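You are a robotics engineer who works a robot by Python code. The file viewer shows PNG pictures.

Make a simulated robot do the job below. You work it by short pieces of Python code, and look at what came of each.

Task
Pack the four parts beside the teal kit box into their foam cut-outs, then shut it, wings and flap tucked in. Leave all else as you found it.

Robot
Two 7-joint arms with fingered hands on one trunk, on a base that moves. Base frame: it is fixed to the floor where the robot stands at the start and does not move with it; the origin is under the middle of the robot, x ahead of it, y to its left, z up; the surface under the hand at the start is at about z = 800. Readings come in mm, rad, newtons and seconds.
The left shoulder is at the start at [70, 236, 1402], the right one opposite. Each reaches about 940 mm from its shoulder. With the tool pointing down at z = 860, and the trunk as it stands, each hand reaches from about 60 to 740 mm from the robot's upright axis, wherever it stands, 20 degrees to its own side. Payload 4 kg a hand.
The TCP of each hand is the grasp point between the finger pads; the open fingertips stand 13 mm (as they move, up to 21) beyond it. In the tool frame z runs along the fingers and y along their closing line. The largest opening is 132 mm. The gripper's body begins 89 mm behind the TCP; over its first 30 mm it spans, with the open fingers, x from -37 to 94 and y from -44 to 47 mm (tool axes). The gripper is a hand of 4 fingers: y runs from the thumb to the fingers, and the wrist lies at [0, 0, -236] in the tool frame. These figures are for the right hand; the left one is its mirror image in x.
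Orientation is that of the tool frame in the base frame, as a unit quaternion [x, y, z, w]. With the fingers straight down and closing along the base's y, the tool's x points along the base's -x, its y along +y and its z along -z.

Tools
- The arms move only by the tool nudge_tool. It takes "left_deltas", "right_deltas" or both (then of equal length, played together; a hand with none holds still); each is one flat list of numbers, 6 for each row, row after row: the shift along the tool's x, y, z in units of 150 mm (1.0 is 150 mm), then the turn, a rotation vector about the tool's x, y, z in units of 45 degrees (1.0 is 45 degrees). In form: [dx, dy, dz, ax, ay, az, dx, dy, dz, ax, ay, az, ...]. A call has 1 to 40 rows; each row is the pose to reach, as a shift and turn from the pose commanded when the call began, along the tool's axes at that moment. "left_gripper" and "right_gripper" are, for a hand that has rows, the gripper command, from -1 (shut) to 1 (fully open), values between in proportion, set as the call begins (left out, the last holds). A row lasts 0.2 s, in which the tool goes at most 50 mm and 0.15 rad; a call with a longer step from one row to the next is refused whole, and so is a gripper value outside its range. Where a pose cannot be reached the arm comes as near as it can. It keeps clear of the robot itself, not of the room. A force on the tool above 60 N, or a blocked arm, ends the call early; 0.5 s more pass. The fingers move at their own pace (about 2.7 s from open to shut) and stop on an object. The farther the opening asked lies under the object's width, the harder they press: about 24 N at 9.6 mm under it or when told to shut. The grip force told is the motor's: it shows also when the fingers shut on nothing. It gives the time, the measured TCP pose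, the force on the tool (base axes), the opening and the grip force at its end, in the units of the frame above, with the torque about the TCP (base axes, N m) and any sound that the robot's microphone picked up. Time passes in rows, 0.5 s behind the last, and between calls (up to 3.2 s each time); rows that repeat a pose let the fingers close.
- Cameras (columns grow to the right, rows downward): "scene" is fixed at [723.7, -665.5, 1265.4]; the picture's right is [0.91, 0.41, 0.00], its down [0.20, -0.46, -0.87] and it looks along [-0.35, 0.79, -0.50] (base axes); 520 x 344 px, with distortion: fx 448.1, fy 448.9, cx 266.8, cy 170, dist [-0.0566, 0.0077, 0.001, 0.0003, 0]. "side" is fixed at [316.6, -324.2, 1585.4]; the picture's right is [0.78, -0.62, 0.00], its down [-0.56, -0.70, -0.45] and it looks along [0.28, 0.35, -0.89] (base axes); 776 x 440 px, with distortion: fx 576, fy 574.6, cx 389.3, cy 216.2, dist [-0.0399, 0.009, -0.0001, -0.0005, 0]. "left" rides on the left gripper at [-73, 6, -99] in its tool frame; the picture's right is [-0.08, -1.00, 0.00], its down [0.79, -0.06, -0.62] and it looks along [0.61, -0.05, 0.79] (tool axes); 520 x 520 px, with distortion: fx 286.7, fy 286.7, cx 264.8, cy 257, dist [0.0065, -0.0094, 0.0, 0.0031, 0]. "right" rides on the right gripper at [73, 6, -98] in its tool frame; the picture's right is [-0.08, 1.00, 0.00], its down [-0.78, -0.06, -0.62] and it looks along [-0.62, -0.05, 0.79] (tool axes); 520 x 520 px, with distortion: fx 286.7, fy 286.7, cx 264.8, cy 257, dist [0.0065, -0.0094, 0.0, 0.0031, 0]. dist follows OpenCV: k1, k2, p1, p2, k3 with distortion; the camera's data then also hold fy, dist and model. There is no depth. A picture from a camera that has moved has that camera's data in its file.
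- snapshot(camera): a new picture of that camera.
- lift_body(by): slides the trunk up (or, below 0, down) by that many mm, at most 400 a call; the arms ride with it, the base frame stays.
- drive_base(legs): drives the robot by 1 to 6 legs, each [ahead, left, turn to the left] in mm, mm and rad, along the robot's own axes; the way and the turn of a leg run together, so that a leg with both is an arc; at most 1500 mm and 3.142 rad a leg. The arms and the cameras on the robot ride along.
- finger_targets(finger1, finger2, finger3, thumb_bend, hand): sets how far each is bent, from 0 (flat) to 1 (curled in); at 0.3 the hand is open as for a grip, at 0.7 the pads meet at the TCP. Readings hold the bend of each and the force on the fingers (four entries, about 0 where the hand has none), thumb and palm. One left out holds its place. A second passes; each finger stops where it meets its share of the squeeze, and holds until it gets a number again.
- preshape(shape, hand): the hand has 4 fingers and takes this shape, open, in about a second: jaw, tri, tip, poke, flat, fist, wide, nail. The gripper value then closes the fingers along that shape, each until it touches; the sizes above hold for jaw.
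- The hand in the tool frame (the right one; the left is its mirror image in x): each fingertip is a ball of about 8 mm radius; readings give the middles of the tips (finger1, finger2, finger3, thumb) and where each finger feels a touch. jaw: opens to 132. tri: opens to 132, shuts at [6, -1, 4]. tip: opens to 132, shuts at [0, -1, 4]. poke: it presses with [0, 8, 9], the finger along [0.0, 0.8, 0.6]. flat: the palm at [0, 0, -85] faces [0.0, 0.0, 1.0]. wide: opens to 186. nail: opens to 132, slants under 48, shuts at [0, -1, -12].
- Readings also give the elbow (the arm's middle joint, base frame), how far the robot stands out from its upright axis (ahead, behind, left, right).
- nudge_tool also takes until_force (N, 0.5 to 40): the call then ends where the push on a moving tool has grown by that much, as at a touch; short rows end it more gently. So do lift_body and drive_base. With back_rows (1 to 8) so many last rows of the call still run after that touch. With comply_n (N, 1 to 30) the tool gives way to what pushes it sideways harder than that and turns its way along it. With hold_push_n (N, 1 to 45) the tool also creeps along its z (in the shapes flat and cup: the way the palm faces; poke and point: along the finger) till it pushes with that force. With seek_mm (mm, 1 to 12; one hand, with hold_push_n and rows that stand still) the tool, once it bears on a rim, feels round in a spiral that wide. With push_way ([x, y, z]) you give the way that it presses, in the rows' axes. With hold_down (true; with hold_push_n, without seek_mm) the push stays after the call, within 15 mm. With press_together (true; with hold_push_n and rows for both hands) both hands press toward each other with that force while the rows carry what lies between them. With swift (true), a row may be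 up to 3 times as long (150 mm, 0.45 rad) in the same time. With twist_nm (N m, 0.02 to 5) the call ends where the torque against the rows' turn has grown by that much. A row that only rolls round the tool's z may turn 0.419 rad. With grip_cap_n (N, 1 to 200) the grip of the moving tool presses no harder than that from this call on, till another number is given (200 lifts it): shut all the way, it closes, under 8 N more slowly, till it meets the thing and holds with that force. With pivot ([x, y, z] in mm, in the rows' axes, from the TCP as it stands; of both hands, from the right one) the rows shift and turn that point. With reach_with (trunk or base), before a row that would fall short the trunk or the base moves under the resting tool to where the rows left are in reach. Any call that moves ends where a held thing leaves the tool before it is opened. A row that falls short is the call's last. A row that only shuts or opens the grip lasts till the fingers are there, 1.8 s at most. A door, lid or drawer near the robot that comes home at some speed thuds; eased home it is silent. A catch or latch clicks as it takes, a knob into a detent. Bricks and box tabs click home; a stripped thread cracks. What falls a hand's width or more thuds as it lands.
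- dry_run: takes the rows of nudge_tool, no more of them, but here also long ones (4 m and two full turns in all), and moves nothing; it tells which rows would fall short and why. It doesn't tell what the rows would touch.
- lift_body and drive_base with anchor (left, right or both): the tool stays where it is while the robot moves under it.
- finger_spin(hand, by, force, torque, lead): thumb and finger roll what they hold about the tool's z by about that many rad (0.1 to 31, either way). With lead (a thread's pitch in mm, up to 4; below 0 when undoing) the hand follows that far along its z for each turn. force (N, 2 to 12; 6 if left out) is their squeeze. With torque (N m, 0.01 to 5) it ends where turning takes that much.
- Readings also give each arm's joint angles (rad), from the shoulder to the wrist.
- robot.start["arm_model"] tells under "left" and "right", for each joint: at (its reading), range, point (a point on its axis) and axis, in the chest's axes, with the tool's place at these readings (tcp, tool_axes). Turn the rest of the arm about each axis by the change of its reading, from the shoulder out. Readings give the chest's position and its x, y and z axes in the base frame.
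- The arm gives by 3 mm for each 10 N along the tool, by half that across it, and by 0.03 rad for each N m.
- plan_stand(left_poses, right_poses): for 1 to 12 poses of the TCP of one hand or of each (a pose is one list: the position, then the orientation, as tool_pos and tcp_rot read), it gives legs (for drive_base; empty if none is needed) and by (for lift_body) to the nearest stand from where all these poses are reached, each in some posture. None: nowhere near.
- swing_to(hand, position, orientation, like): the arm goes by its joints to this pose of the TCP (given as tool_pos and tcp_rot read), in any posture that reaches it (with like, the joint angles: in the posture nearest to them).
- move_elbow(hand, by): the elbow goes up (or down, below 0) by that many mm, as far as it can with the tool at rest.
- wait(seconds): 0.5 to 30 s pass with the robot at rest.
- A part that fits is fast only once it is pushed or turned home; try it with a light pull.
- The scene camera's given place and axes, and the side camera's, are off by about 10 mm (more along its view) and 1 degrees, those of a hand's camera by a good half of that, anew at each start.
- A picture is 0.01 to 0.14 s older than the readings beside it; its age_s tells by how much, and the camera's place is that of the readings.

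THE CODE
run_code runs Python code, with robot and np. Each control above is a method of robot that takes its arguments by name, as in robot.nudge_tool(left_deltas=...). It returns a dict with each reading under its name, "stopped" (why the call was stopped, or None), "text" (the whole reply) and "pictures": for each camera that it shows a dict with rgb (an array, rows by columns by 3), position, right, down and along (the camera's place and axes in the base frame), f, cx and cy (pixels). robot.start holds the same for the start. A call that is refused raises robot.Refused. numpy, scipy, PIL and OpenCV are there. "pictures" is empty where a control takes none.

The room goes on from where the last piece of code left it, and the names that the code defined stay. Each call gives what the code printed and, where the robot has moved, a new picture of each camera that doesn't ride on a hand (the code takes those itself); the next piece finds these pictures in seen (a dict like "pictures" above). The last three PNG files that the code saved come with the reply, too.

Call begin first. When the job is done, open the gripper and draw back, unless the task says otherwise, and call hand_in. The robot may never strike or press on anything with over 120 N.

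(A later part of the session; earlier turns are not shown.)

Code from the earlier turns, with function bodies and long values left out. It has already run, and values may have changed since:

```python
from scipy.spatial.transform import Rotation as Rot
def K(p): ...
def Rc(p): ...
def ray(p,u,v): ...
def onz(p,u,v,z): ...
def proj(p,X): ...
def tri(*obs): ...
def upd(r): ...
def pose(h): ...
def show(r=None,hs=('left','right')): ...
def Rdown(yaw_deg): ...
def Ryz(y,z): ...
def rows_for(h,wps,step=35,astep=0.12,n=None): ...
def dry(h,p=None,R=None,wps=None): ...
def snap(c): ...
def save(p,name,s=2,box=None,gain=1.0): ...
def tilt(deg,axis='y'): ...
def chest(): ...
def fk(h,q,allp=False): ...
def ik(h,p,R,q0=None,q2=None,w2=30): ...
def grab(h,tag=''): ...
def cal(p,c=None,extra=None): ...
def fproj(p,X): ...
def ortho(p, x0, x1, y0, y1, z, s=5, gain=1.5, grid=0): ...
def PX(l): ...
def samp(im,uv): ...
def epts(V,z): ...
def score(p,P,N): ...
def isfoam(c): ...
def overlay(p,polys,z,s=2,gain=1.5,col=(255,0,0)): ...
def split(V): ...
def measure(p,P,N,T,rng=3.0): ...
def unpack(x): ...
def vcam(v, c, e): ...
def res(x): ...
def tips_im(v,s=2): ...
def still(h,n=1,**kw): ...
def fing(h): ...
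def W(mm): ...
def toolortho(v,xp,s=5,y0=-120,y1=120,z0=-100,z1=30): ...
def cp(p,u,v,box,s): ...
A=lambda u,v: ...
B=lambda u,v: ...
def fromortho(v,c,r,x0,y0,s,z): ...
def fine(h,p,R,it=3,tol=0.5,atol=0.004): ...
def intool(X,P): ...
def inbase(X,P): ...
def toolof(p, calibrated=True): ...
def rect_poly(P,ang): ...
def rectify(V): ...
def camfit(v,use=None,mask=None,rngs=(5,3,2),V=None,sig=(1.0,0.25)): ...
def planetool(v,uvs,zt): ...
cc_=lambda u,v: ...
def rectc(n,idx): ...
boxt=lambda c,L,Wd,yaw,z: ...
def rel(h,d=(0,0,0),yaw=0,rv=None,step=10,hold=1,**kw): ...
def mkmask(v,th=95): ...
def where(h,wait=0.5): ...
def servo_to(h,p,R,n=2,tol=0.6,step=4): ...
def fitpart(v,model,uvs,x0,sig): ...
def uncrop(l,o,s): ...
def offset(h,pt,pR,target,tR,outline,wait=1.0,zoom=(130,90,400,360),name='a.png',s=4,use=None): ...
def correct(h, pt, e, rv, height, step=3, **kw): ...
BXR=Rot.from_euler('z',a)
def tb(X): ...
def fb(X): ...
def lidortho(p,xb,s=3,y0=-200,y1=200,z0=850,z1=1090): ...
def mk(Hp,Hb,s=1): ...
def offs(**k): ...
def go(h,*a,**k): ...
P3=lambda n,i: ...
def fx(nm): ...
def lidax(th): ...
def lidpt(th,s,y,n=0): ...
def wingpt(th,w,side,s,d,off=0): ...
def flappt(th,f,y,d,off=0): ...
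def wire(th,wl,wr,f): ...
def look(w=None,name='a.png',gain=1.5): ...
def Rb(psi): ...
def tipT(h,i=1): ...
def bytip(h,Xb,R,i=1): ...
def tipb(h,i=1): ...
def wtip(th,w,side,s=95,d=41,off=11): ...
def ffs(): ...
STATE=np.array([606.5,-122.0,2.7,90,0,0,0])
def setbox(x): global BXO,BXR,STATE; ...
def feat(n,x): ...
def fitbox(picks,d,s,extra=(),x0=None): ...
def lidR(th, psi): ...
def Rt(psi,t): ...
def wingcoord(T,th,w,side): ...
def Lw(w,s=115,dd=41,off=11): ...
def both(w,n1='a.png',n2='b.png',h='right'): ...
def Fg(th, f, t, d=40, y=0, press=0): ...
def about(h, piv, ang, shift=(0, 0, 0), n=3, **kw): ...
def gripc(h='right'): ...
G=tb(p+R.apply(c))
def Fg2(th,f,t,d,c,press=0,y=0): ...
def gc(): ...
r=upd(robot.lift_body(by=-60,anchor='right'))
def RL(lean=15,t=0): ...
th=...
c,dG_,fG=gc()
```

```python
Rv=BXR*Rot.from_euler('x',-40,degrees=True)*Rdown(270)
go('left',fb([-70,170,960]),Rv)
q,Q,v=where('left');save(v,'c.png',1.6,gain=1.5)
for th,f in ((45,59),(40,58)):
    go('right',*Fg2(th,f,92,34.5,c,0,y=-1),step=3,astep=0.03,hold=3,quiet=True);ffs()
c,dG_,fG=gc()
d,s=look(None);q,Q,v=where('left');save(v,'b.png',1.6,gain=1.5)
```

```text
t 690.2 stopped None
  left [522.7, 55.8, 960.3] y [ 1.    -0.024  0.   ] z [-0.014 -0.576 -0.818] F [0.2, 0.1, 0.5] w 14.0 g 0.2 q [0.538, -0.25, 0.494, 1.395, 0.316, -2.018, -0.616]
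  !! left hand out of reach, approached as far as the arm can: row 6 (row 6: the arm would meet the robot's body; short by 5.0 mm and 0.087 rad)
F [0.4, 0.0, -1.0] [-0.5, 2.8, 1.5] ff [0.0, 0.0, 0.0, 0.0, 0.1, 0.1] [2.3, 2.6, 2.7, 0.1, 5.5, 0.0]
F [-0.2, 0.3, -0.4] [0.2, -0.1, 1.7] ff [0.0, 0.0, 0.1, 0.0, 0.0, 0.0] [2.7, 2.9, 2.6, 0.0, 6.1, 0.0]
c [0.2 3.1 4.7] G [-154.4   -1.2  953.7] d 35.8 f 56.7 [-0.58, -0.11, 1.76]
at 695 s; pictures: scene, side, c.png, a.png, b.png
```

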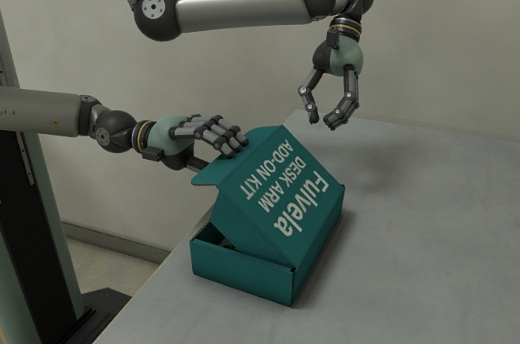

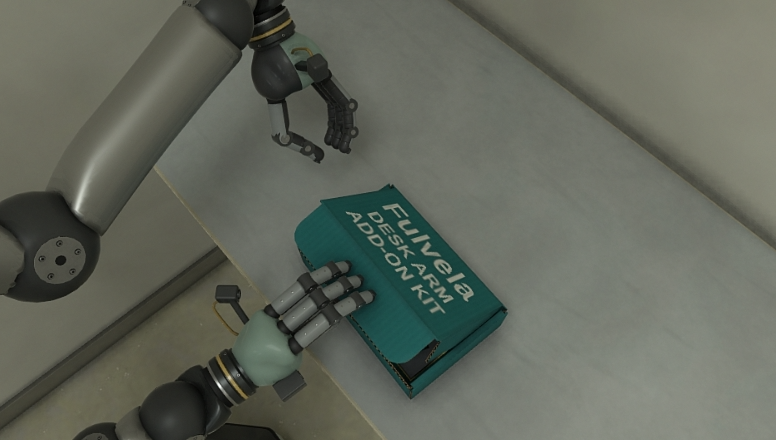

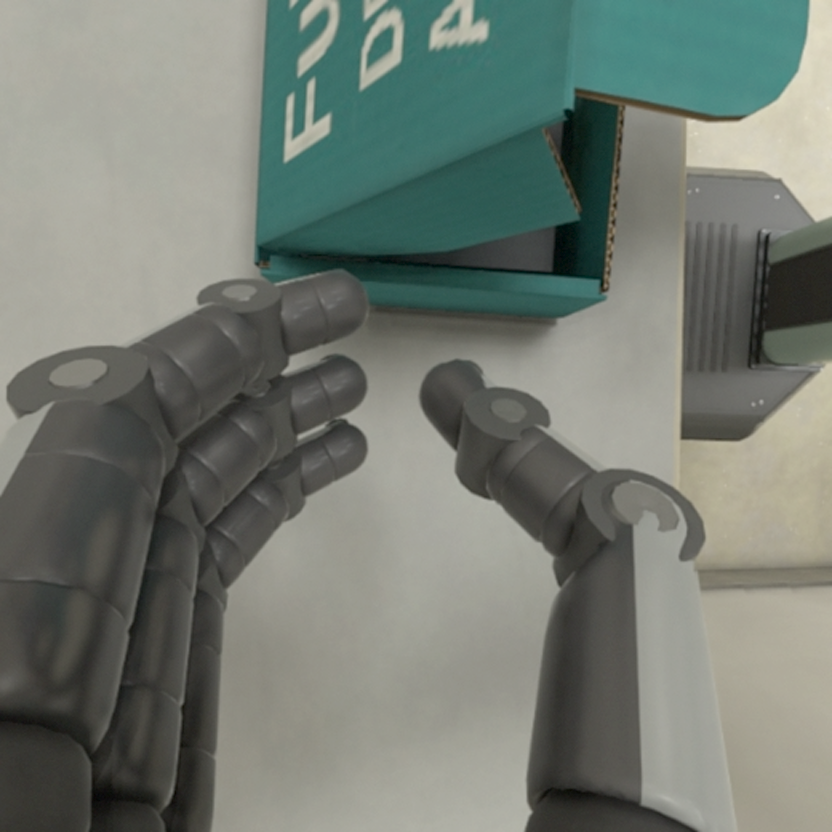

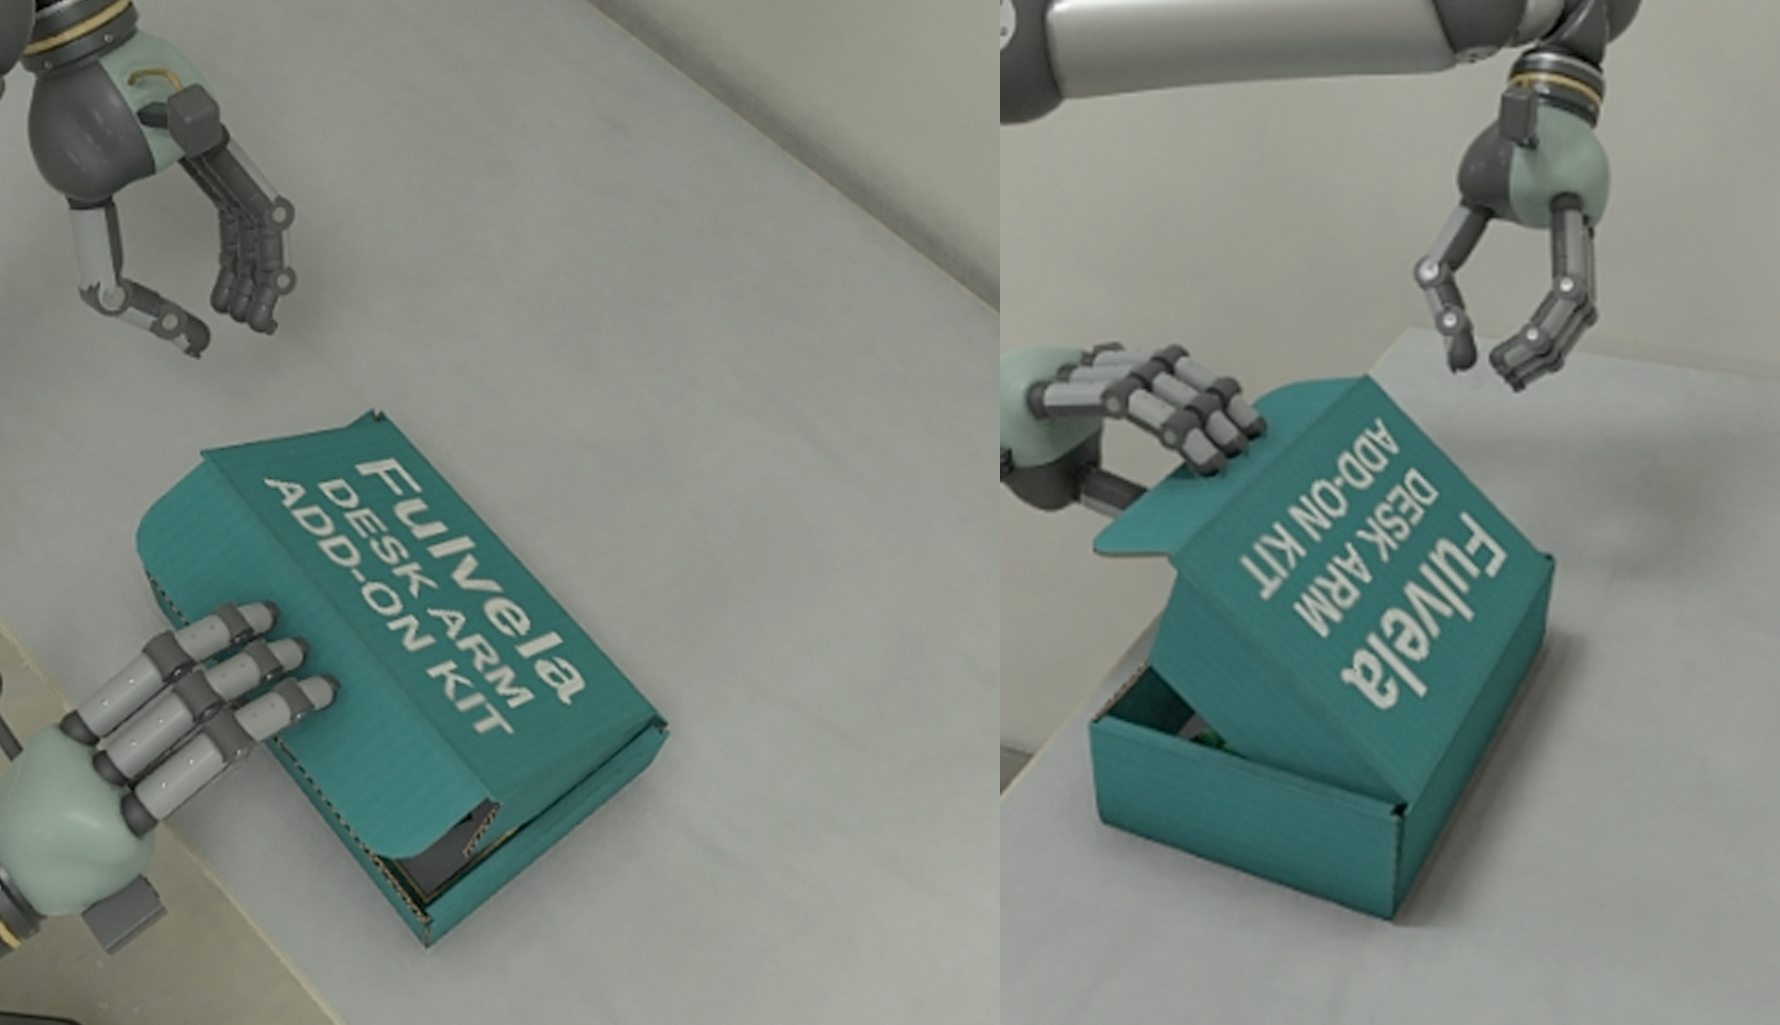

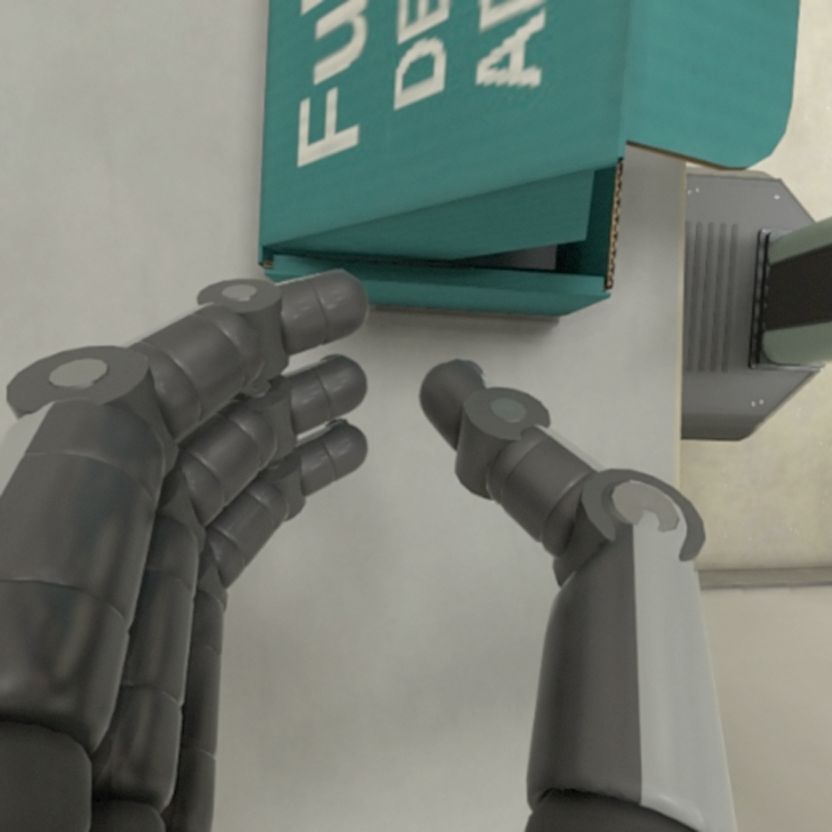

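```python
for th,f,t in ((36,58,95),(32,57,98)):
    go('right',*Fg2(th,f,t,35,c,0,y=-1),step=3,astep=0.03,hold=3,quiet=True);ffs()
c,dG_,fG=gc();show()
d,s=look([32,90,89,56]);q,Q,v=where('left');save(v,'b.png',1.6,gain=1.5)
```

```text
F [-0.8, 0.0, -0.7] [-2.2, -0.8, 1.9] ff [0.0, 0.1, 0.0, 0.0, 0.0, 0.0] [2.8, 3.1, 3.0, 0.0, 6.1, 0.0]
F [0.0, 0.4, 0.9] [-0.3, -0.1, 0.3] ff [0.0, 0.0, 0.0, 0.0, 0.0, 0.0] [2.4, 2.7, 2.2, 0.0, 6.1, 0.1]
c [0.  2.7 4.8] G [-164.7   -0.6  929.9] d 35.9 f 59.3 [-0.53, 0.62, 1.14]
t 699.2 stopped None
  left [522.9, 54.8, 961.0] y [ 1.    -0.024 -0.001] z [-0.015 -0.574 -0.818] F [-0.8, 0.4, 0.7] w 14.0 g 0.0 q [0.536, -0.25, 0.492, 1.395, 0.318, -2.018, -0.616]
  right [419.3, -117.8, 926.6] y [-0.139  0.006  0.99 ] z [ 0.99  -0.021  0.139] F [-0.7, 0.3, 1.2] w 0.0 g 6.3 q [-0.122, -0.072, -0.962, 1.176, 1.094, 0.468, 0.286]
at 700 s; pictures: scene, side, a.png, b.png
```

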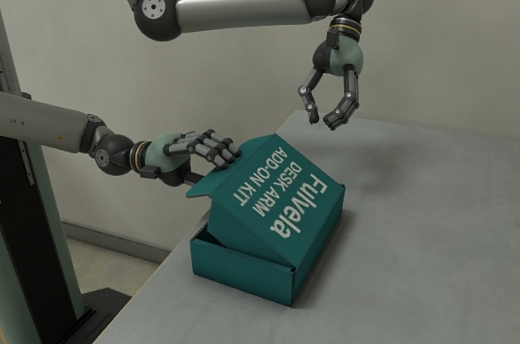

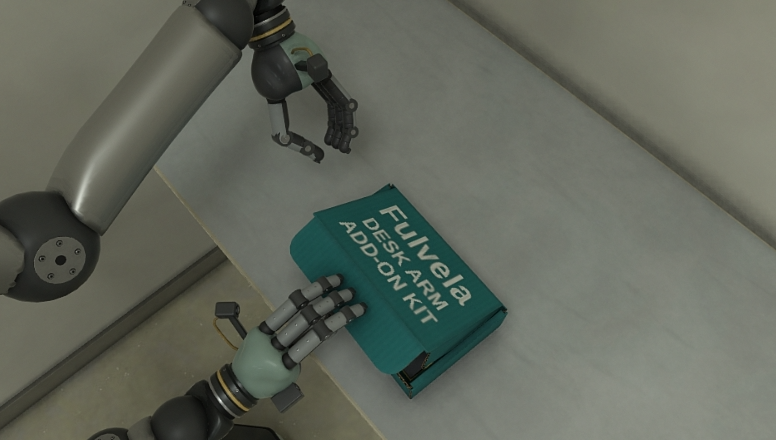

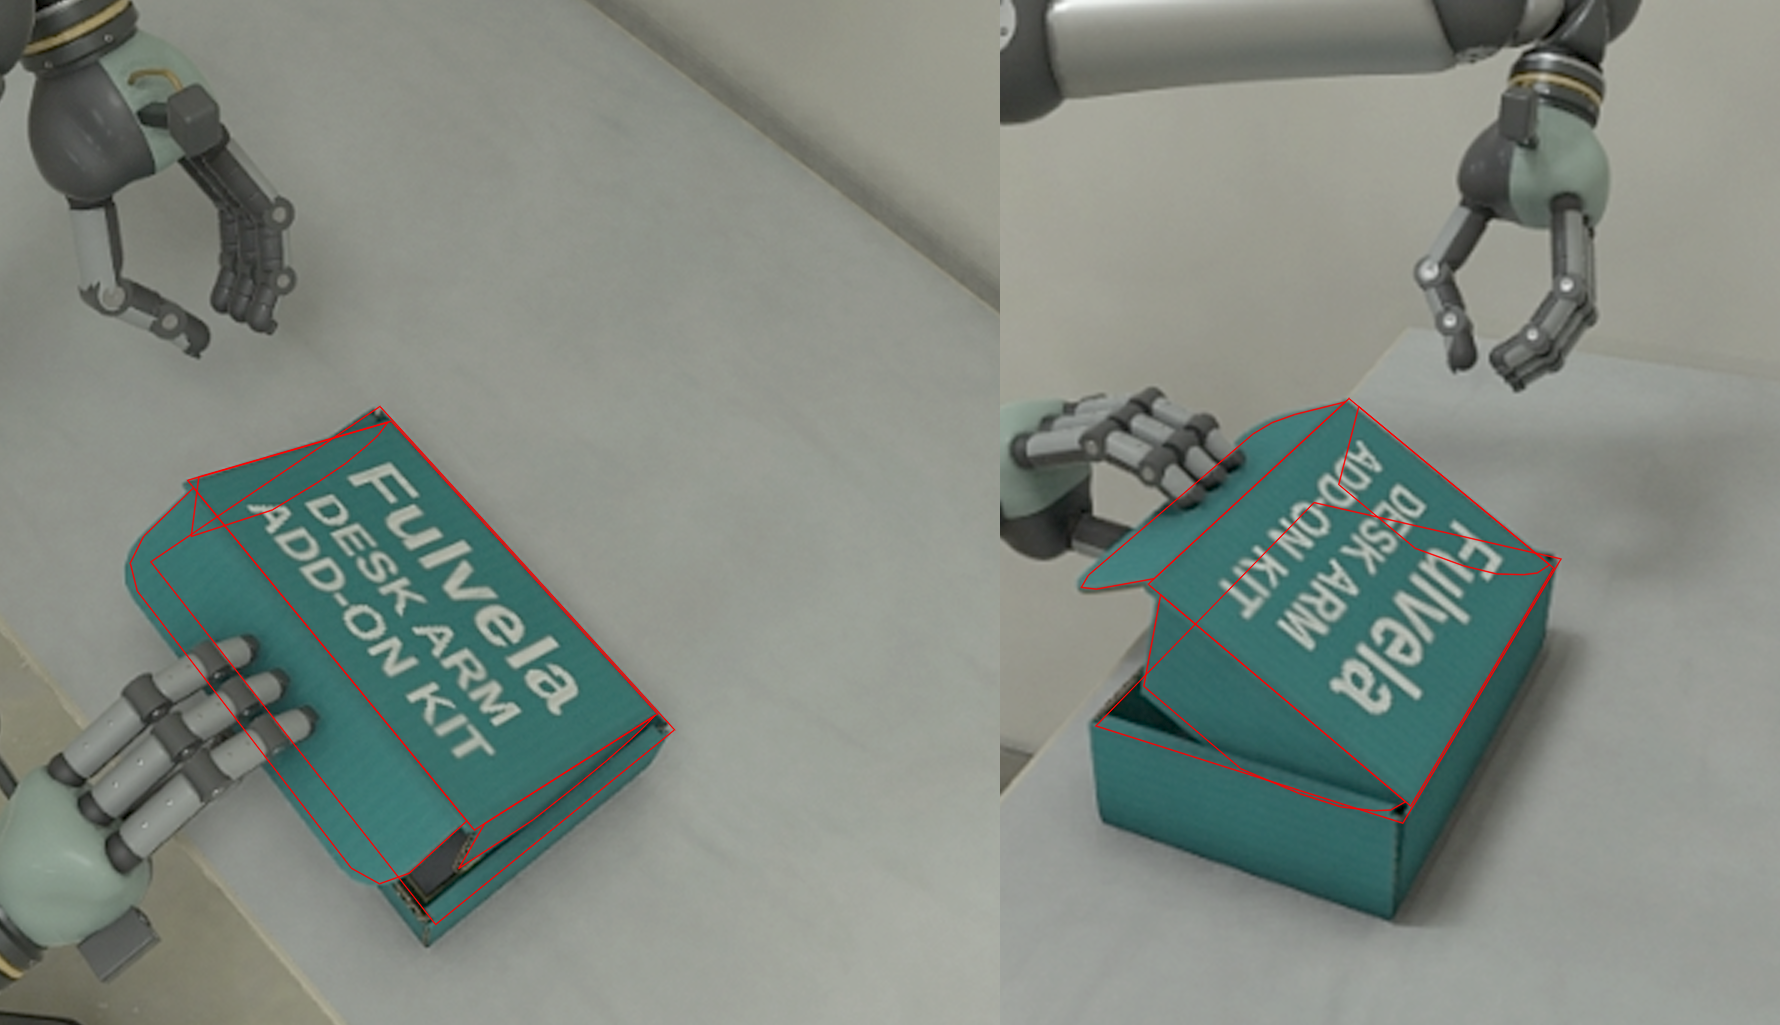

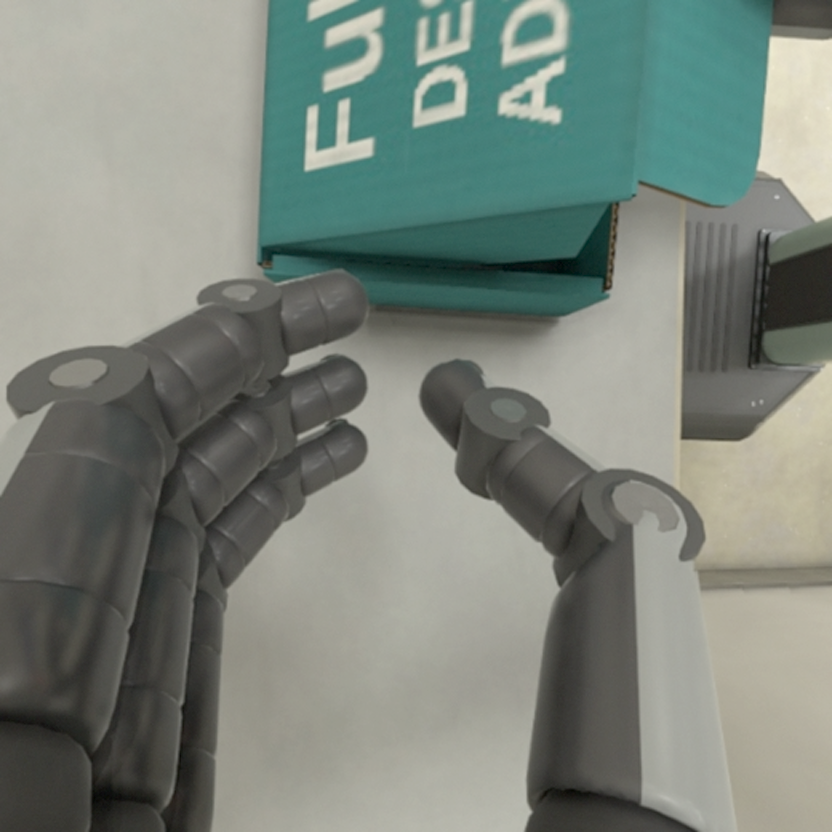

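```python
fitbox([('FR',428,929),('BR',669,735),('FRb',428,947),('LCr',474,833),('LCl',187,483),('BL',376,410),('FR',1090,720),('FRb',1101,821),('BRb',1392,918),('BLb',1544,645),('LCr',1145,588),('LCl',1346,401),('Fr2',1097,592),('BL',1555,560)],d,s,x0=[586,-122,-2,32,90,89,56])
th=STATE[3]
RP=RL(3)
def Pp(th,s=45,n=-9.5,y=0): return bytip('left',lidpt(th,s,y,n),RP,i=0)
w_=[(fb([-40,170,965]),Rt(225,0)),(fb([-5,90,955]),RP),Pp(th,n=-40),Pp(th,n=-16)]
print([w[0].round() for w in w_]);dry('left',wps=w_+[Pp(th),Pp(15)])
```

```text
box x,y,yaw,lid,wl,wr,flap [ 585.7 -121.5   -1.4   32.4   90.    89.    62.5] res [1.2 0.7 1.1 1.3 1.3 0.4 1.4 0.6 2.  0.9 2.3 1.6 0.6 0.7]
[array([550.,  49., 965.]), array([583., -31., 955.]), array([ 591., -106.,  927.]), array([ 579., -106.,  907.])]
every row is in reach
left fingertips at the last pose, as now bent (base frame): [[544.0, -120.0, 886.0], [567.0, -120.0, 886.0], [590.0, -121.0, 886.0], [567.0, -89.0, 886.0]]
at 700 s; pictures: scene, side
```

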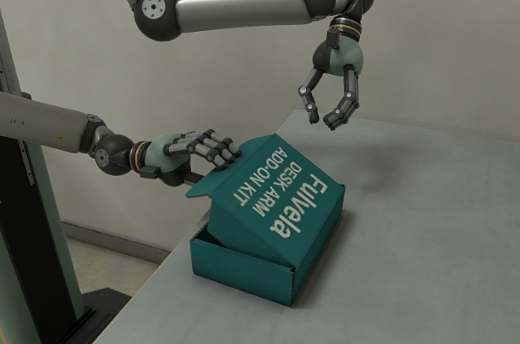

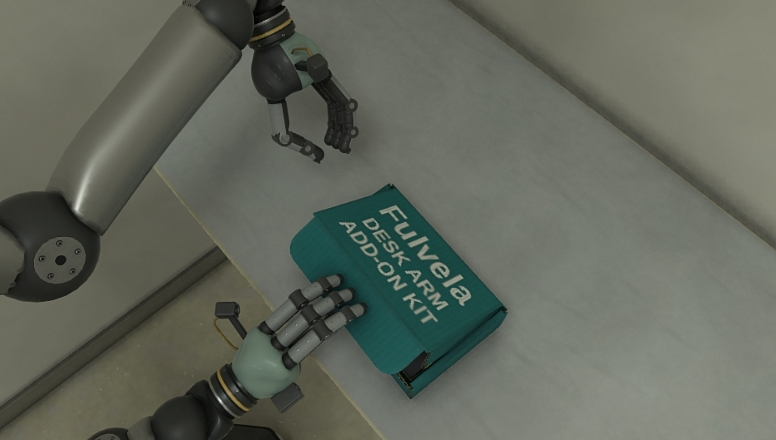

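```python
go('left',wps=w_[:3]);go('left',*w_[3],step=6,hold=3);ffs()
for n in (-12,-10,-8.5):
    go('left',*Pp(th,n=n),step=1.5,hold=4,quiet=True);ffs()
print(tipb('left',0),lidpt(th,45,0,-9.5))
d,s=look([th,90,89,57])
```

```text
t 704.1 stopped None
  left [591.5, -106.0, 926.6] y [-0.022 -0.998  0.054] z [-0.005 -0.054 -0.999] F [0.5, 0.0, 0.0] w 14.0 g 0.2 q [0.707, -0.232, -0.162, 0.916, -0.265, -1.641, -1.061]
t 705.5 stopped None
  left [579.1, -106.4, 906.8] y [-0.024 -0.998  0.054] z [-0.003 -0.054 -0.999] F [0.6, -0.7, -0.2] w 14.0 g 0.1 q [0.66, -0.222, -0.18, 0.941, -0.271, -1.616, -1.051]
F [0.6, -0.7, -0.2] [-0.5, 1.8, 2.2] ff [0.1, 0.0, 0.1, 0.0, 0.0, 0.0] [2.5, 2.8, 2.5, 0.1, 6.1, 0.0]
F [-0.8, 0.4, 0.2] [-1.3, 0.3, 0.5] ff [0.1, 0.0, 0.1, 0.0, 0.0, 0.1] [2.5, 2.9, 2.5, 0.1, 6.0, 0.0]
F [3.2, -0.3, 3.3] [-1.4, 0.2, 0.7] ff [4.3, 0.0, 0.0, 0.0, 0.0, 0.0] [2.4, 2.8, 2.3, 0.0, 6.5, 0.1]
F [5.4, 1.9, 4.8] [-2.0, 0.0, -0.7] ff [6.9, 0.0, 0.0, 0.1, 0.0, 0.0] [2.4, 2.8, 2.3, 0.0, 6.7, 0.0]
[-33.771   0.416 898.925] [-33.883   0.    896.155]
at 710 s; pictures: scene, side, a.png
```

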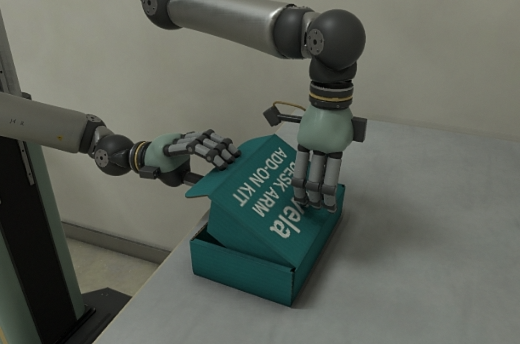

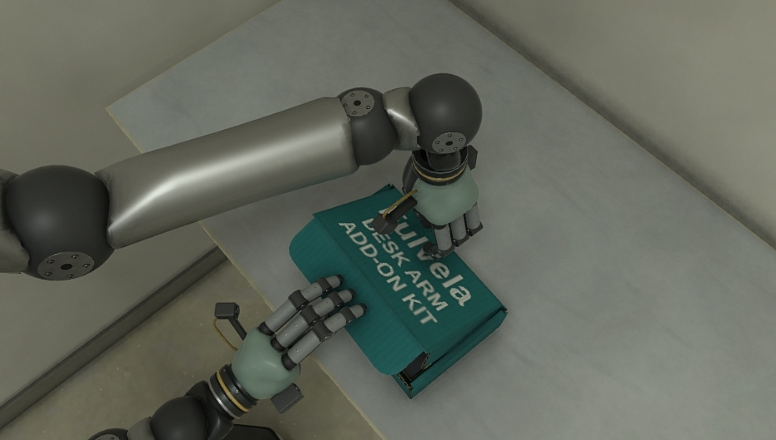

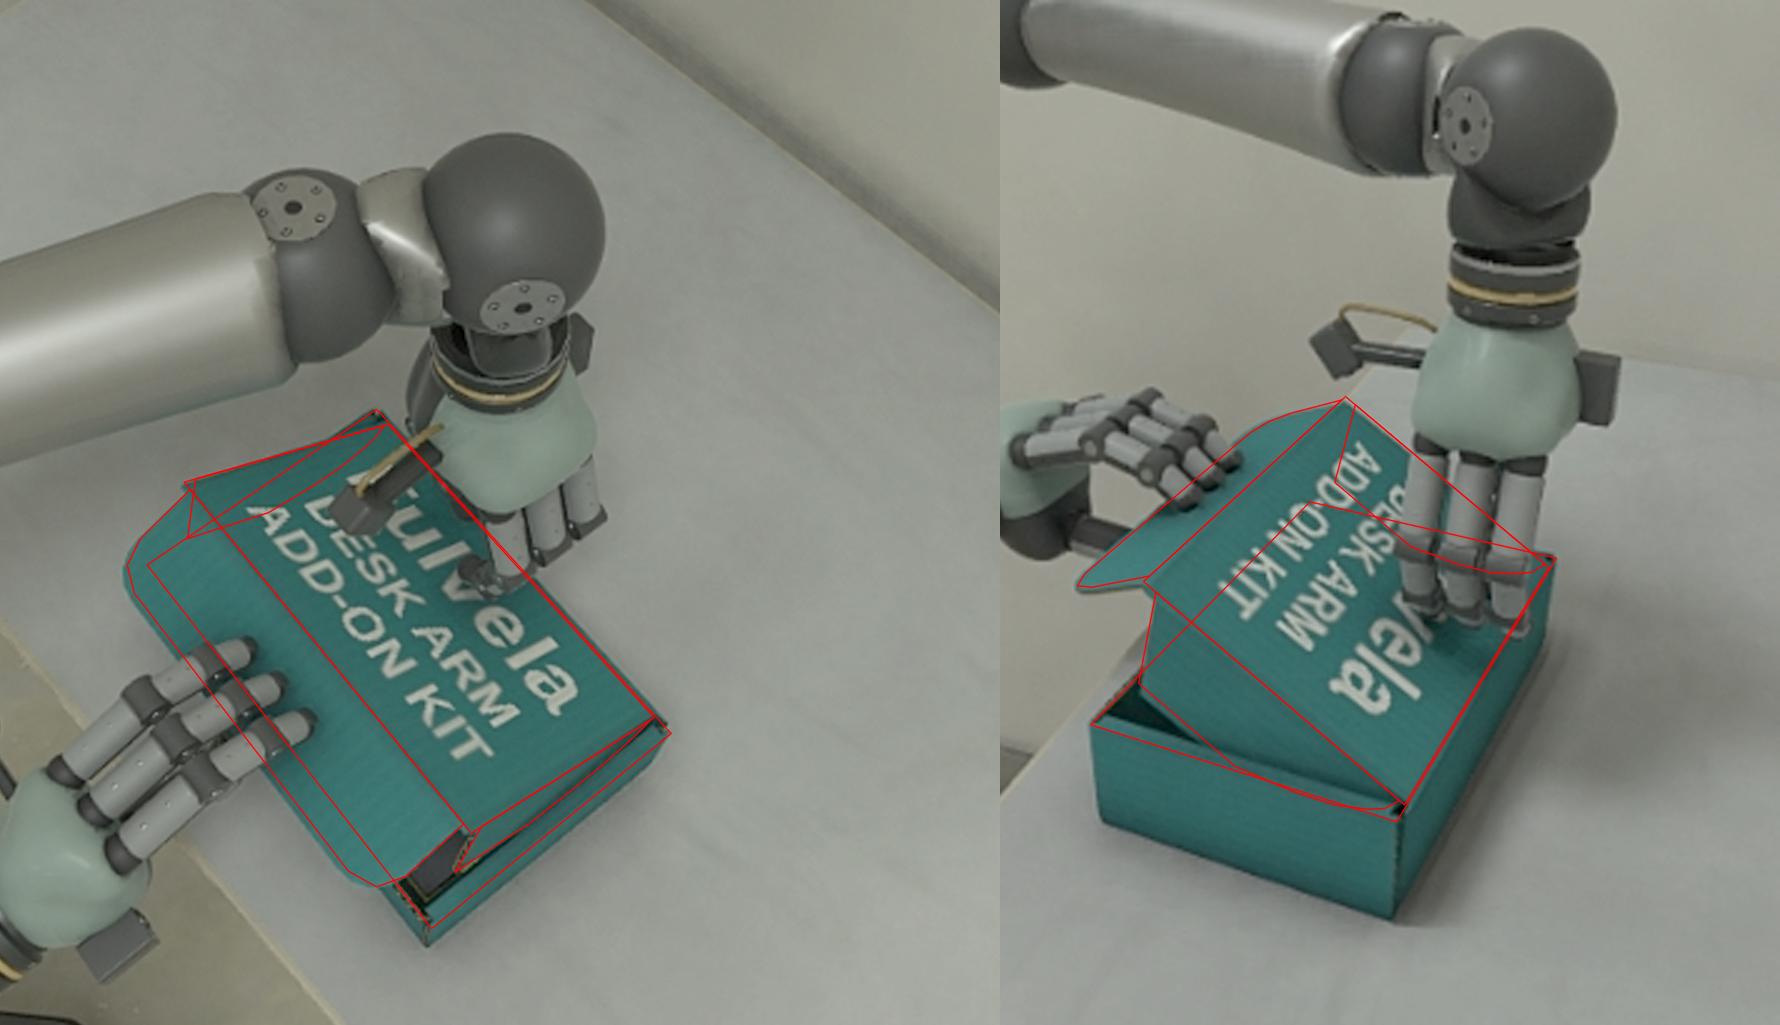

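```python
still('right',4,grip=W(20),grip_cap_n=200);ffs();still('right',3,grip=W(40));ffs()
rel('right',[-70,0,0],step=10);ffs()
d,s=look([th,90,89,50],'b.png')
RG=Rt(-90,15)
go('right',wps=[(fb([-270,-10,935]),Rt(-90,60)),(fb([-320,-10,925]),RG)])
still('right',1,grip=W(20),grip_cap_n=200);upd(robot.finger_targets(finger1=.66,finger2=0,finger3=.66,thumb_bend=.6,hand='right'));upd(robot.wait(seconds=3));fing('right');ffs();print(tipb('right'))
d,s=look([th,90,89,50])
```

```text
F [1.1, 1.1, 2.8] [0.5, -0.8, -0.4] ff [3.2, 0.0, 0.0, 0.0, 0.0, 0.1] [0.0, 0.0, 0.0, 0.1, 0.1, 0.0]
F [1.3, 0.3, 2.4] [-0.9, -0.8, 0.3] ff [2.6, 0.0, 0.0, 0.0, 0.0, 0.0] [0.0, 0.0, 0.0, 0.1, 0.0, 0.1]
F [0.4, -0.4, 1.9] [-1.6, -0.7, 1.1] ff [2.2, 0.0, 0.0, 0.1, 0.0, 0.0] [0.1, 0.0, 0.0, 0.1, 0.0, 0.1]
t 718.2 stopped None
  right [290.5, -122.7, 930.7] y [ 0.795 -0.019  0.606] z [ 0.606 -0.015 -0.796] F [-0.1, 0.4, 0.0] w 40.6 g 0.1 q [-0.347, -0.11, -1.025, 2.033, 1.445, -0.7, -0.67]
  !! right hand out of reach, approached as far as the arm can: row 10 (row 10: the arm would meet the robot's body; short by 3.0 mm and 0.052 rad)
right fingers w 31.5 bend [0.66, 0.0, 0.66, 0.6] tips [[21.9, 15.5, 4.9], [-0.1, 104.5, -12.5], [-22.9, 15.1, 4.6], [-1.1, -26.1, 3.2]] ff [0.0, 0.0, 0.0, 0.0, 0.0, 0.0] g 0.0
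F [1.4, -0.1, 3.0] [-0.6, 0.4, -0.7] ff [2.0, 0.1, 0.0, 0.0, 0.1, 0.0] [0.0, 0.0, 0.0, 0.0, 0.0, 0.0]
[-219.35    -9.123 1004.045]
at 724 s; pictures: scene, side, b.png, a.png
```

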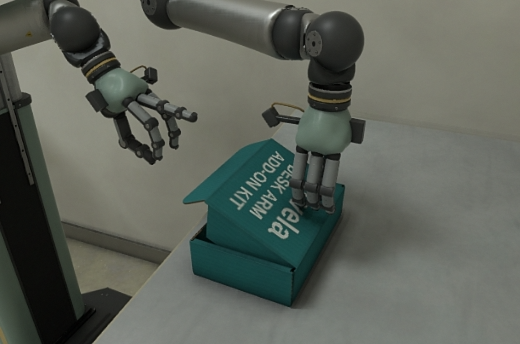

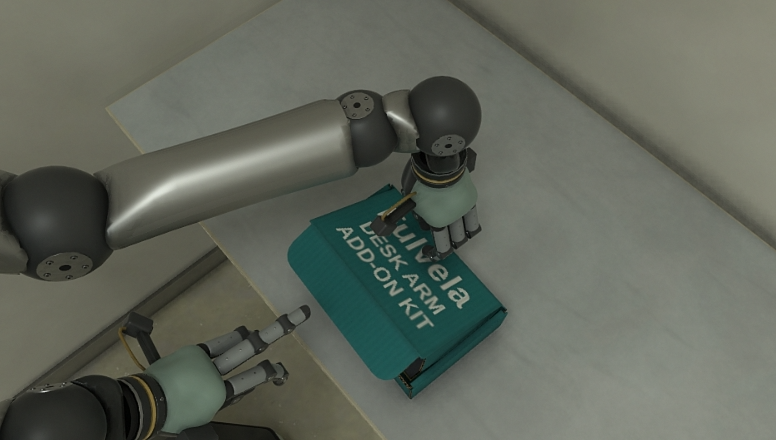

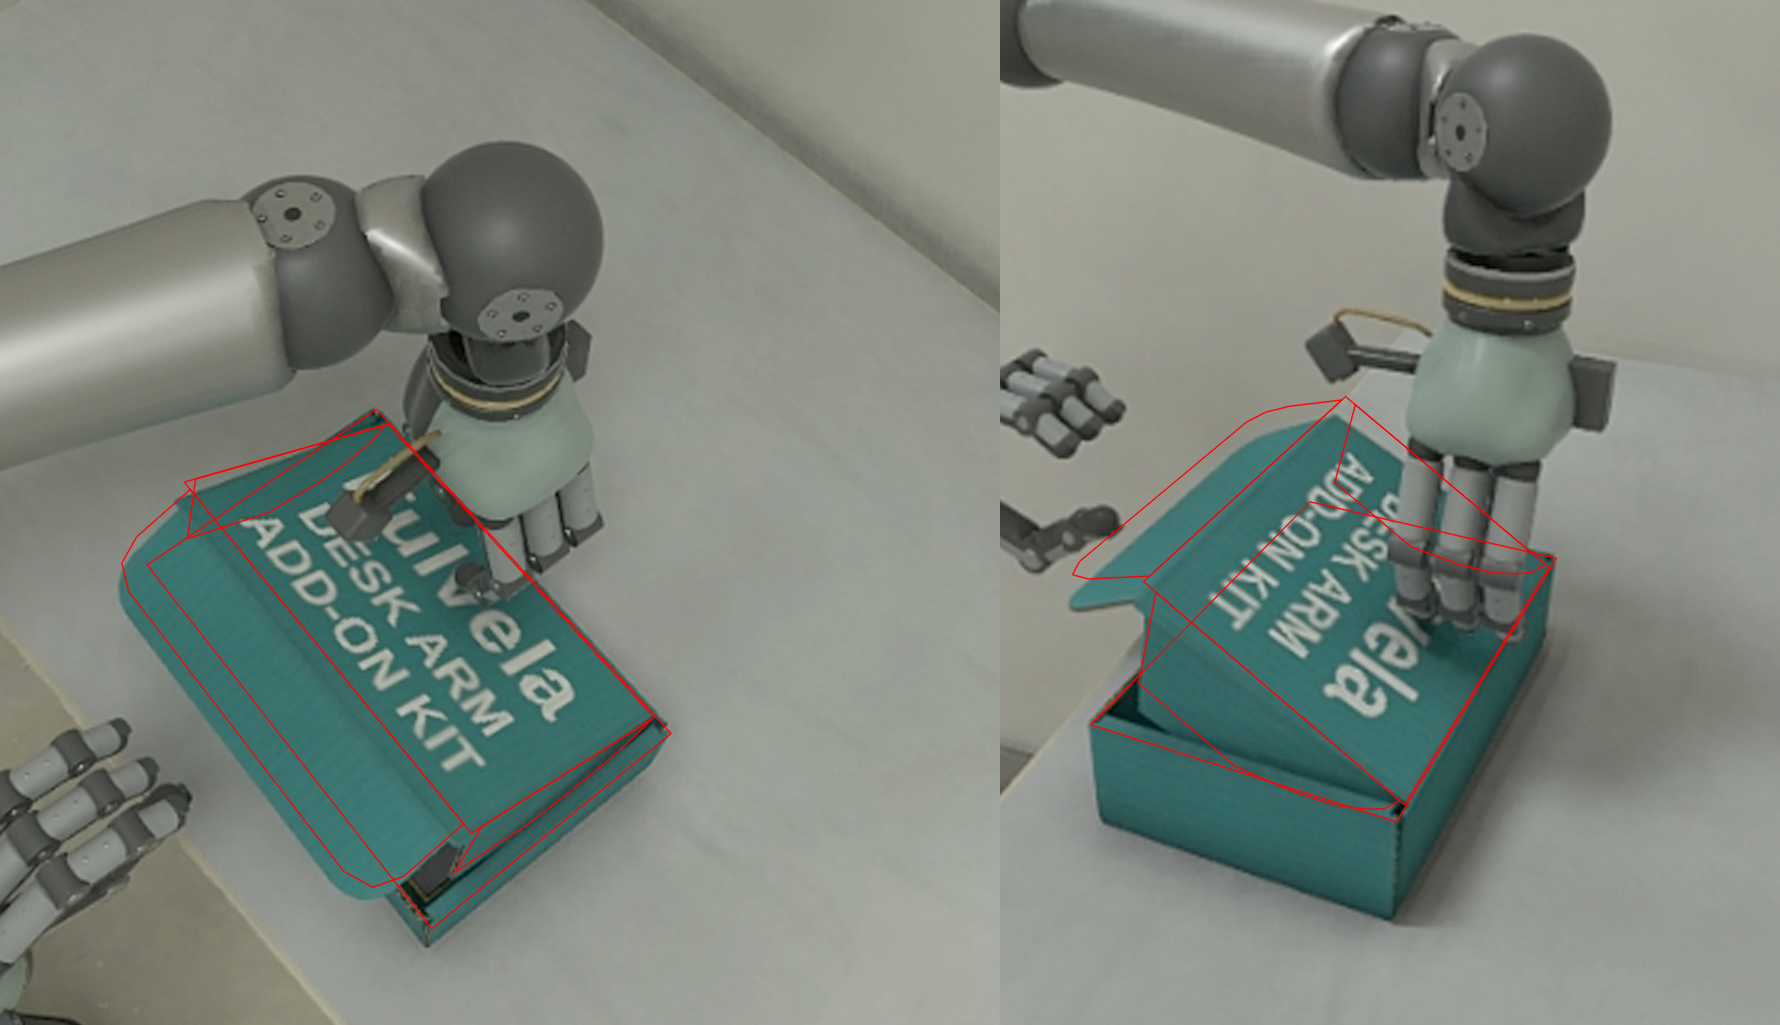

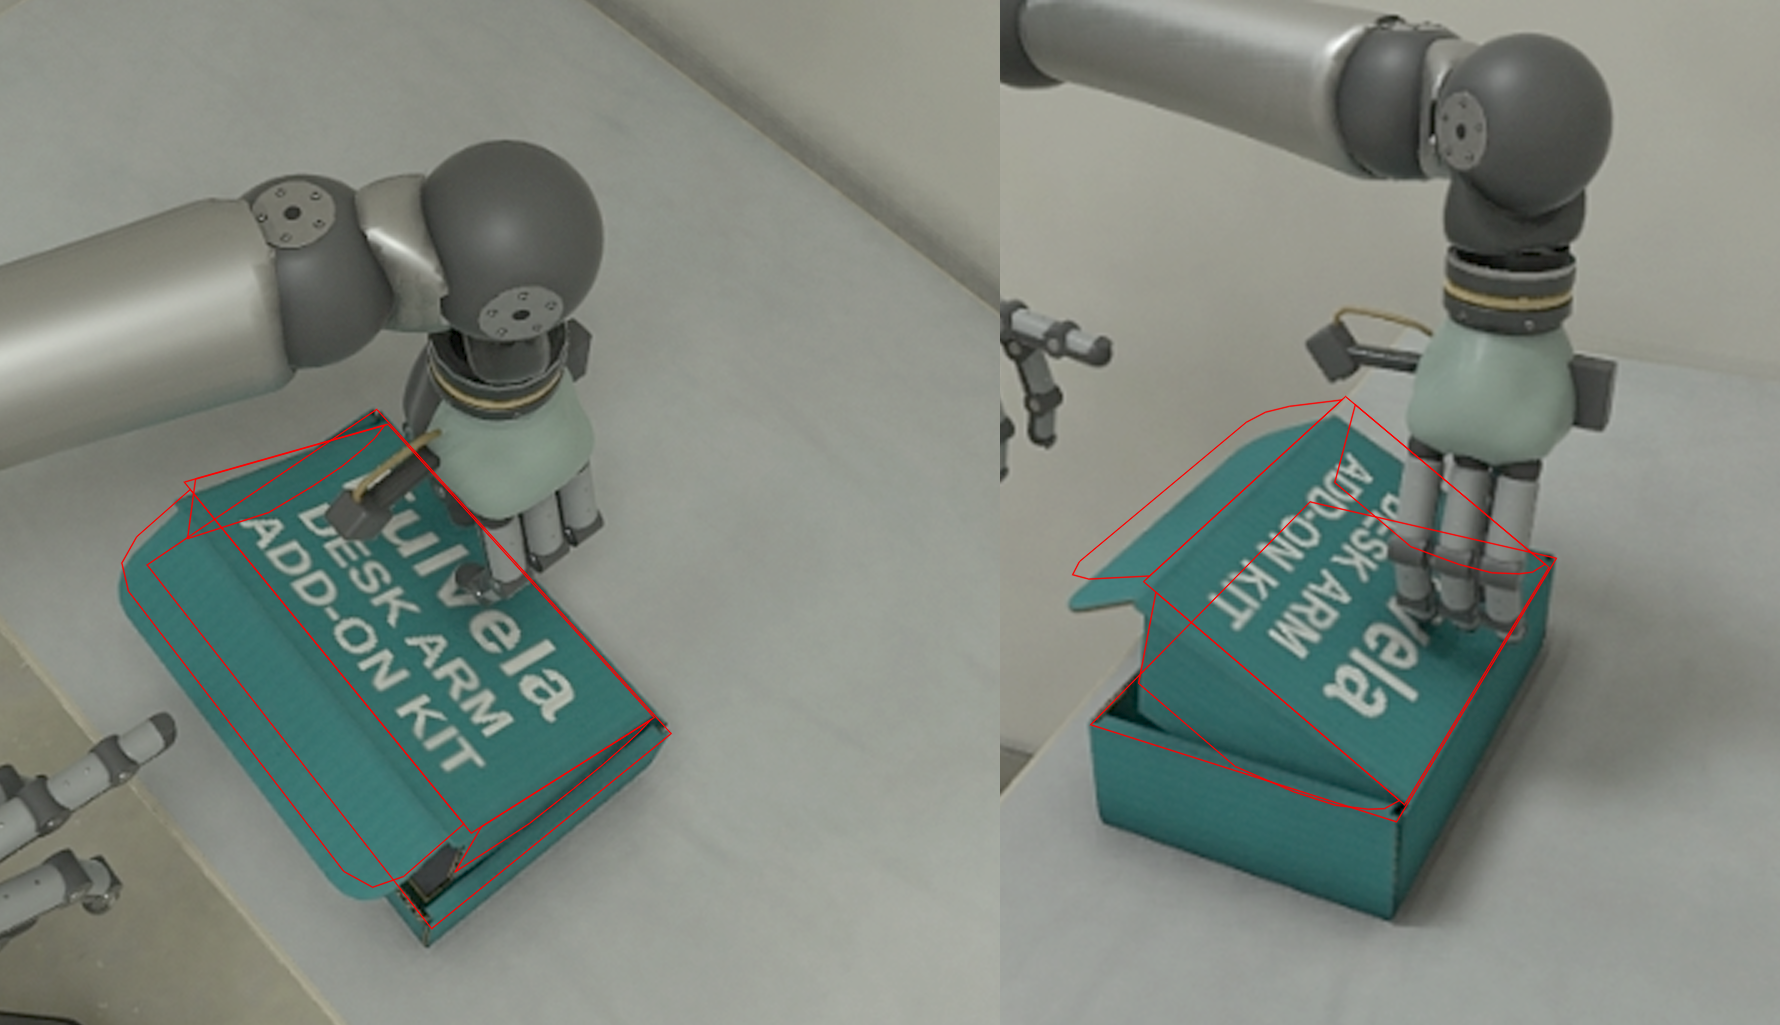

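```python
fitbox([('FR',428,929),('BR',669,735),('FRb',428,947),('LCr',464,852),('LCl',176,500),('BL',376,410),('FR',1090,720),('FRb',1101,821),('BRb',1392,918),('BLb',1544,645),('LCr',1134,608),('LCl',1336,416),('Fr',1076,598),('BL',1555,560)],d,s,x0=[586,-122,-1.4,28,90,89,56])
th=STATE[3];print(tipb('left',0),lidpt(th,45,0,-9.5))
def RGa(a,t): return BXR*Rot.from_euler('z',a,degrees=True)*Rot.from_euler('y',-t,degrees=True)*Rdown(-90)
def Gp(th,f,R,d=38,off=10,y=0): return bytip('right',flappt(th,f,y,d,off),R)
for a,t in ((30,15),(45,10),(45,20),(60,10)):
    R=RGa(a,t);print(a,t,Gp(28,56,R)[0].round(),Gp(15,103,R)[0].round())
    dry('right',wps=[Gp(28,56,R,off=45),Gp(28,56,R),Gp(26,80,R),Gp(23,103,R),Gp(15,103,R)])
for psi,lean,t in ((189,0,0),(189,0,5),(171,0,0)):
    R=BXR*Rot.from_euler('x',-lean,degrees=True)*Rot.from_euler('y',-t,degrees=True)*Rdown(psi)
    print(psi,lean,t,BXR.inv().apply(R.apply([[-23,74,5],[0,-76,4]])).round(1).tolist());dry('left',wps=[(fb([10,10,915]),R),(fb([25,0,900]),R),(fb([20,0,855]),R)])
```

```text
box x,y,yaw,lid,wl,wr,flap [ 585.7 -121.5   -1.5   26.8   90.    89.    54.6] res [1.  0.7 1.  3.3 0.5 0.5 1.3 0.5 2.  1.  2.1 0.8 0.2 0.7]
[-36.188   0.271 895.082] [-36.895   0.    892.754]
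30 15 [ 323. -164.  889.] [ 337. -164.  827.]
right hand would fall short: row 1, 2, 3, 4, 5, 6, 8 (row 1: the arm would meet the robot's body; short by 6.0 mm and 0.087 rad; another posture of the arm reaches the last pose; with reach_with the robot looks for a place from which the rows are in reach)
right fingertips at the last pose, as now bent (base frame): [[340.0, -137.0, 825.0], [422.0, -118.0, 866.0], [362.0, -177.0, 825.0], [316.0, -176.0, 816.0]]
45 10 [ 336. -186.  898.] [ 350. -187.  836.]
right hand would fall short: row 1, 2, 3, 4, 5, 6, 7, 8 (row 1: the arm would meet the robot's body; short by 6.0 mm and 0.087 rad; another posture of the arm reaches the last pose; with reach_with the robot looks for a place from which the rows are in reach)
right fingertips at the last pose, as now bent (base frame): [[345.0, -160.0, 832.0], [422.0, -118.0, 866.0], [377.0, -193.0, 832.0], [332.0, -205.0, 827.0]]
45 20 [ 341. -182.  881.] [ 355. -182.  819.]
every row is in reach
right fingertips at the last pose, as now bent (base frame): [[350.0, -155.0, 818.0], [422.0, -119.0, 866.0], [382.0, -188.0, 818.0], [338.0, -199.0, 806.0]]
60 10 [ 357. -203.  898.] [ 371. -203.  836.]
right hand would fall short: row 2, 3, 4, 5, 6, 7, 8, 9 (row 2: the arm would meet the robot's body; short by 6.0 mm and 0.07 rad; another posture of the arm reaches the last pose; with reach_with the robot looks for a place from which the rows are in reach)
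right fingertips at the last pose, as now bent (base frame): [[359.0, -179.0, 832.0], [422.0, -119.0, 866.0], [398.0, -203.0, 832.0], [357.0, -225.0, 827.0]]
189 0 0 [[-11.1, -76.7, -5.0], [-11.9, 75.1, -4.0]]
every row is in reach
left fingertips at the last pose, as now bent (base frame): [[584.0, -140.0, 850.0], [607.0, -137.0, 850.0], [630.0, -134.0, 850.0], [603.0, -107.0, 852.0]]
189 0 5 [[-10.7, -76.7, -6.0], [-11.5, 75.1, -5.0]]
every row is in reach
left fingertips at the last pose, as now bent (base frame): [[585.0, -140.0, 848.0], [608.0, -137.0, 850.0], [630.0, -134.0, 853.0], [603.0, -107.0, 852.0]]
171 0 0 [[-34.3, -69.5, -5.0], [11.9, 75.1, -4.0]]
every row is in reach
left fingertips at the last pose, as now bent (base frame): [[580.0, -133.0, 850.0], [603.0, -137.0, 850.0], [625.0, -141.0, 850.0], [608.0, -107.0, 852.0]]
at 724 s; pictures: scene, side
```

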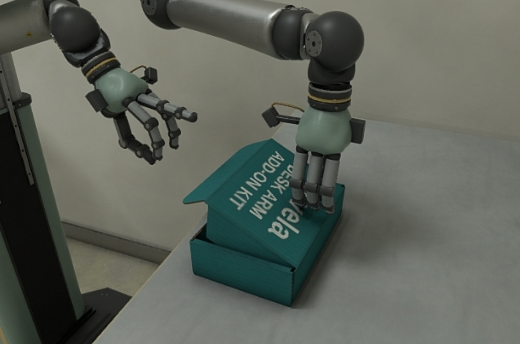

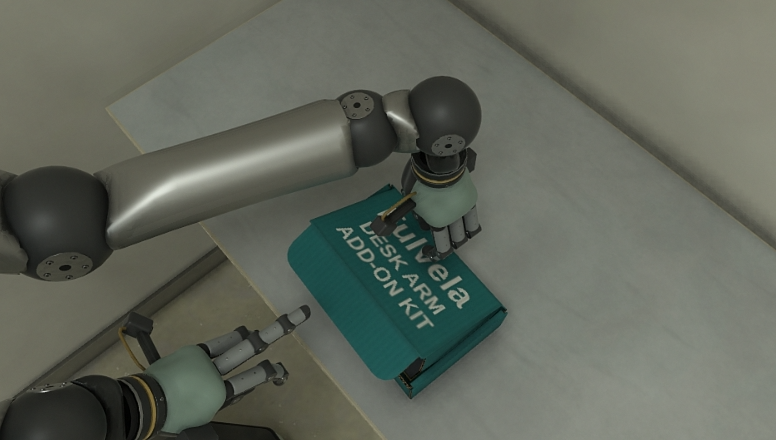

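```python
go('right',[300,-230,925],RGa(45,25))
r=upd(robot.wait(seconds=.5));print(r['right_elbow'])
try:
    r=upd(robot.move_elbow(hand='right',by=70));print(r['right_elbow'],r['stopped'])
except robot.Refused as e: print(e)
show();ffs()
for a,t in ((20,8),(30,8),(45,8)):
    R=RGa(a,t);print(a,t,Gp(28,56,R)[0].round(),Gp(15,103,R)[0].round())
    dry('right',wps=[Gp(27,55,R,off=35),Gp(27,55,R),Gp(26,80,R),Gp(23,103,R),Gp(16,103,R)])
```

```text
t 725.6 stopped None
  right [297.4, -209.7, 924.0] y [0.725 0.515 0.457] z [ 0.378  0.257 -0.889] F [0.2, -0.7, 0.8] w 31.5 g 0.1 q [-0.539, -0.127, -0.353, 2.297, 0.461, -1.344, -0.904]
  !! right hand out of reach, approached as far as the arm can: row 6 (row 6: the arm would meet the robot's body; short by 5.0 mm and 0.035 rad)
[-141.1, -313.8, 1089.9]
[-141.1, -313.8, 1089.9] None
t 726.6 stopped None
  left [573.0, -106.6, 899.1] y [-0.026 -0.998  0.054] z [-0.005 -0.054 -0.999] F [0.7, -0.4, 2.2] w 13.9 g 0.0 q [0.639, -0.22, -0.185, 0.953, -0.272, -1.609, -1.047]
  right [298.6, -211.0, 925.6] y [0.725 0.515 0.457] z [ 0.378  0.257 -0.889] F [0.6, 1.3, 0.2] w 31.5 g 0.0 q [-0.538, -0.124, -0.358, 2.297, 0.466, -1.34, -0.901]
F [0.7, -0.4, 2.2] [0.6, 1.3, 0.2] ff [2.7, 0.0, 0.0, 0.0, 0.0, 0.1] [0.0, 0.0, 0.0, 0.0, 0.0, 0.1]
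20 8 [ 313. -149.  901.] [ 327. -150.  840.]
every row is in reach
right fingertips at the last pose, as now bent (base frame): [[334.0, -123.0, 839.0], [422.0, -117.0, 869.0], [349.0, -166.0, 839.0], [302.0, -158.0, 835.0]]
30 8 [ 320. -166.  901.] [ 334. -166.  840.]
every row is in reach
right fingertips at the last pose, as now bent (base frame): [[336.0, -138.0, 839.0], [422.0, -117.0, 869.0], [358.0, -179.0, 839.0], [311.0, -178.0, 835.0]]
45 8 [ 335. -187.  901.] [ 349. -187.  840.]
every row is in reach
right fingertips at the last pose, as now bent (base frame): [[345.0, -160.0, 839.0], [422.0, -117.0, 869.0], [376.0, -193.0, 839.0], [331.0, -205.0, 835.0]]
at 727 s; pictures: scene, side
```

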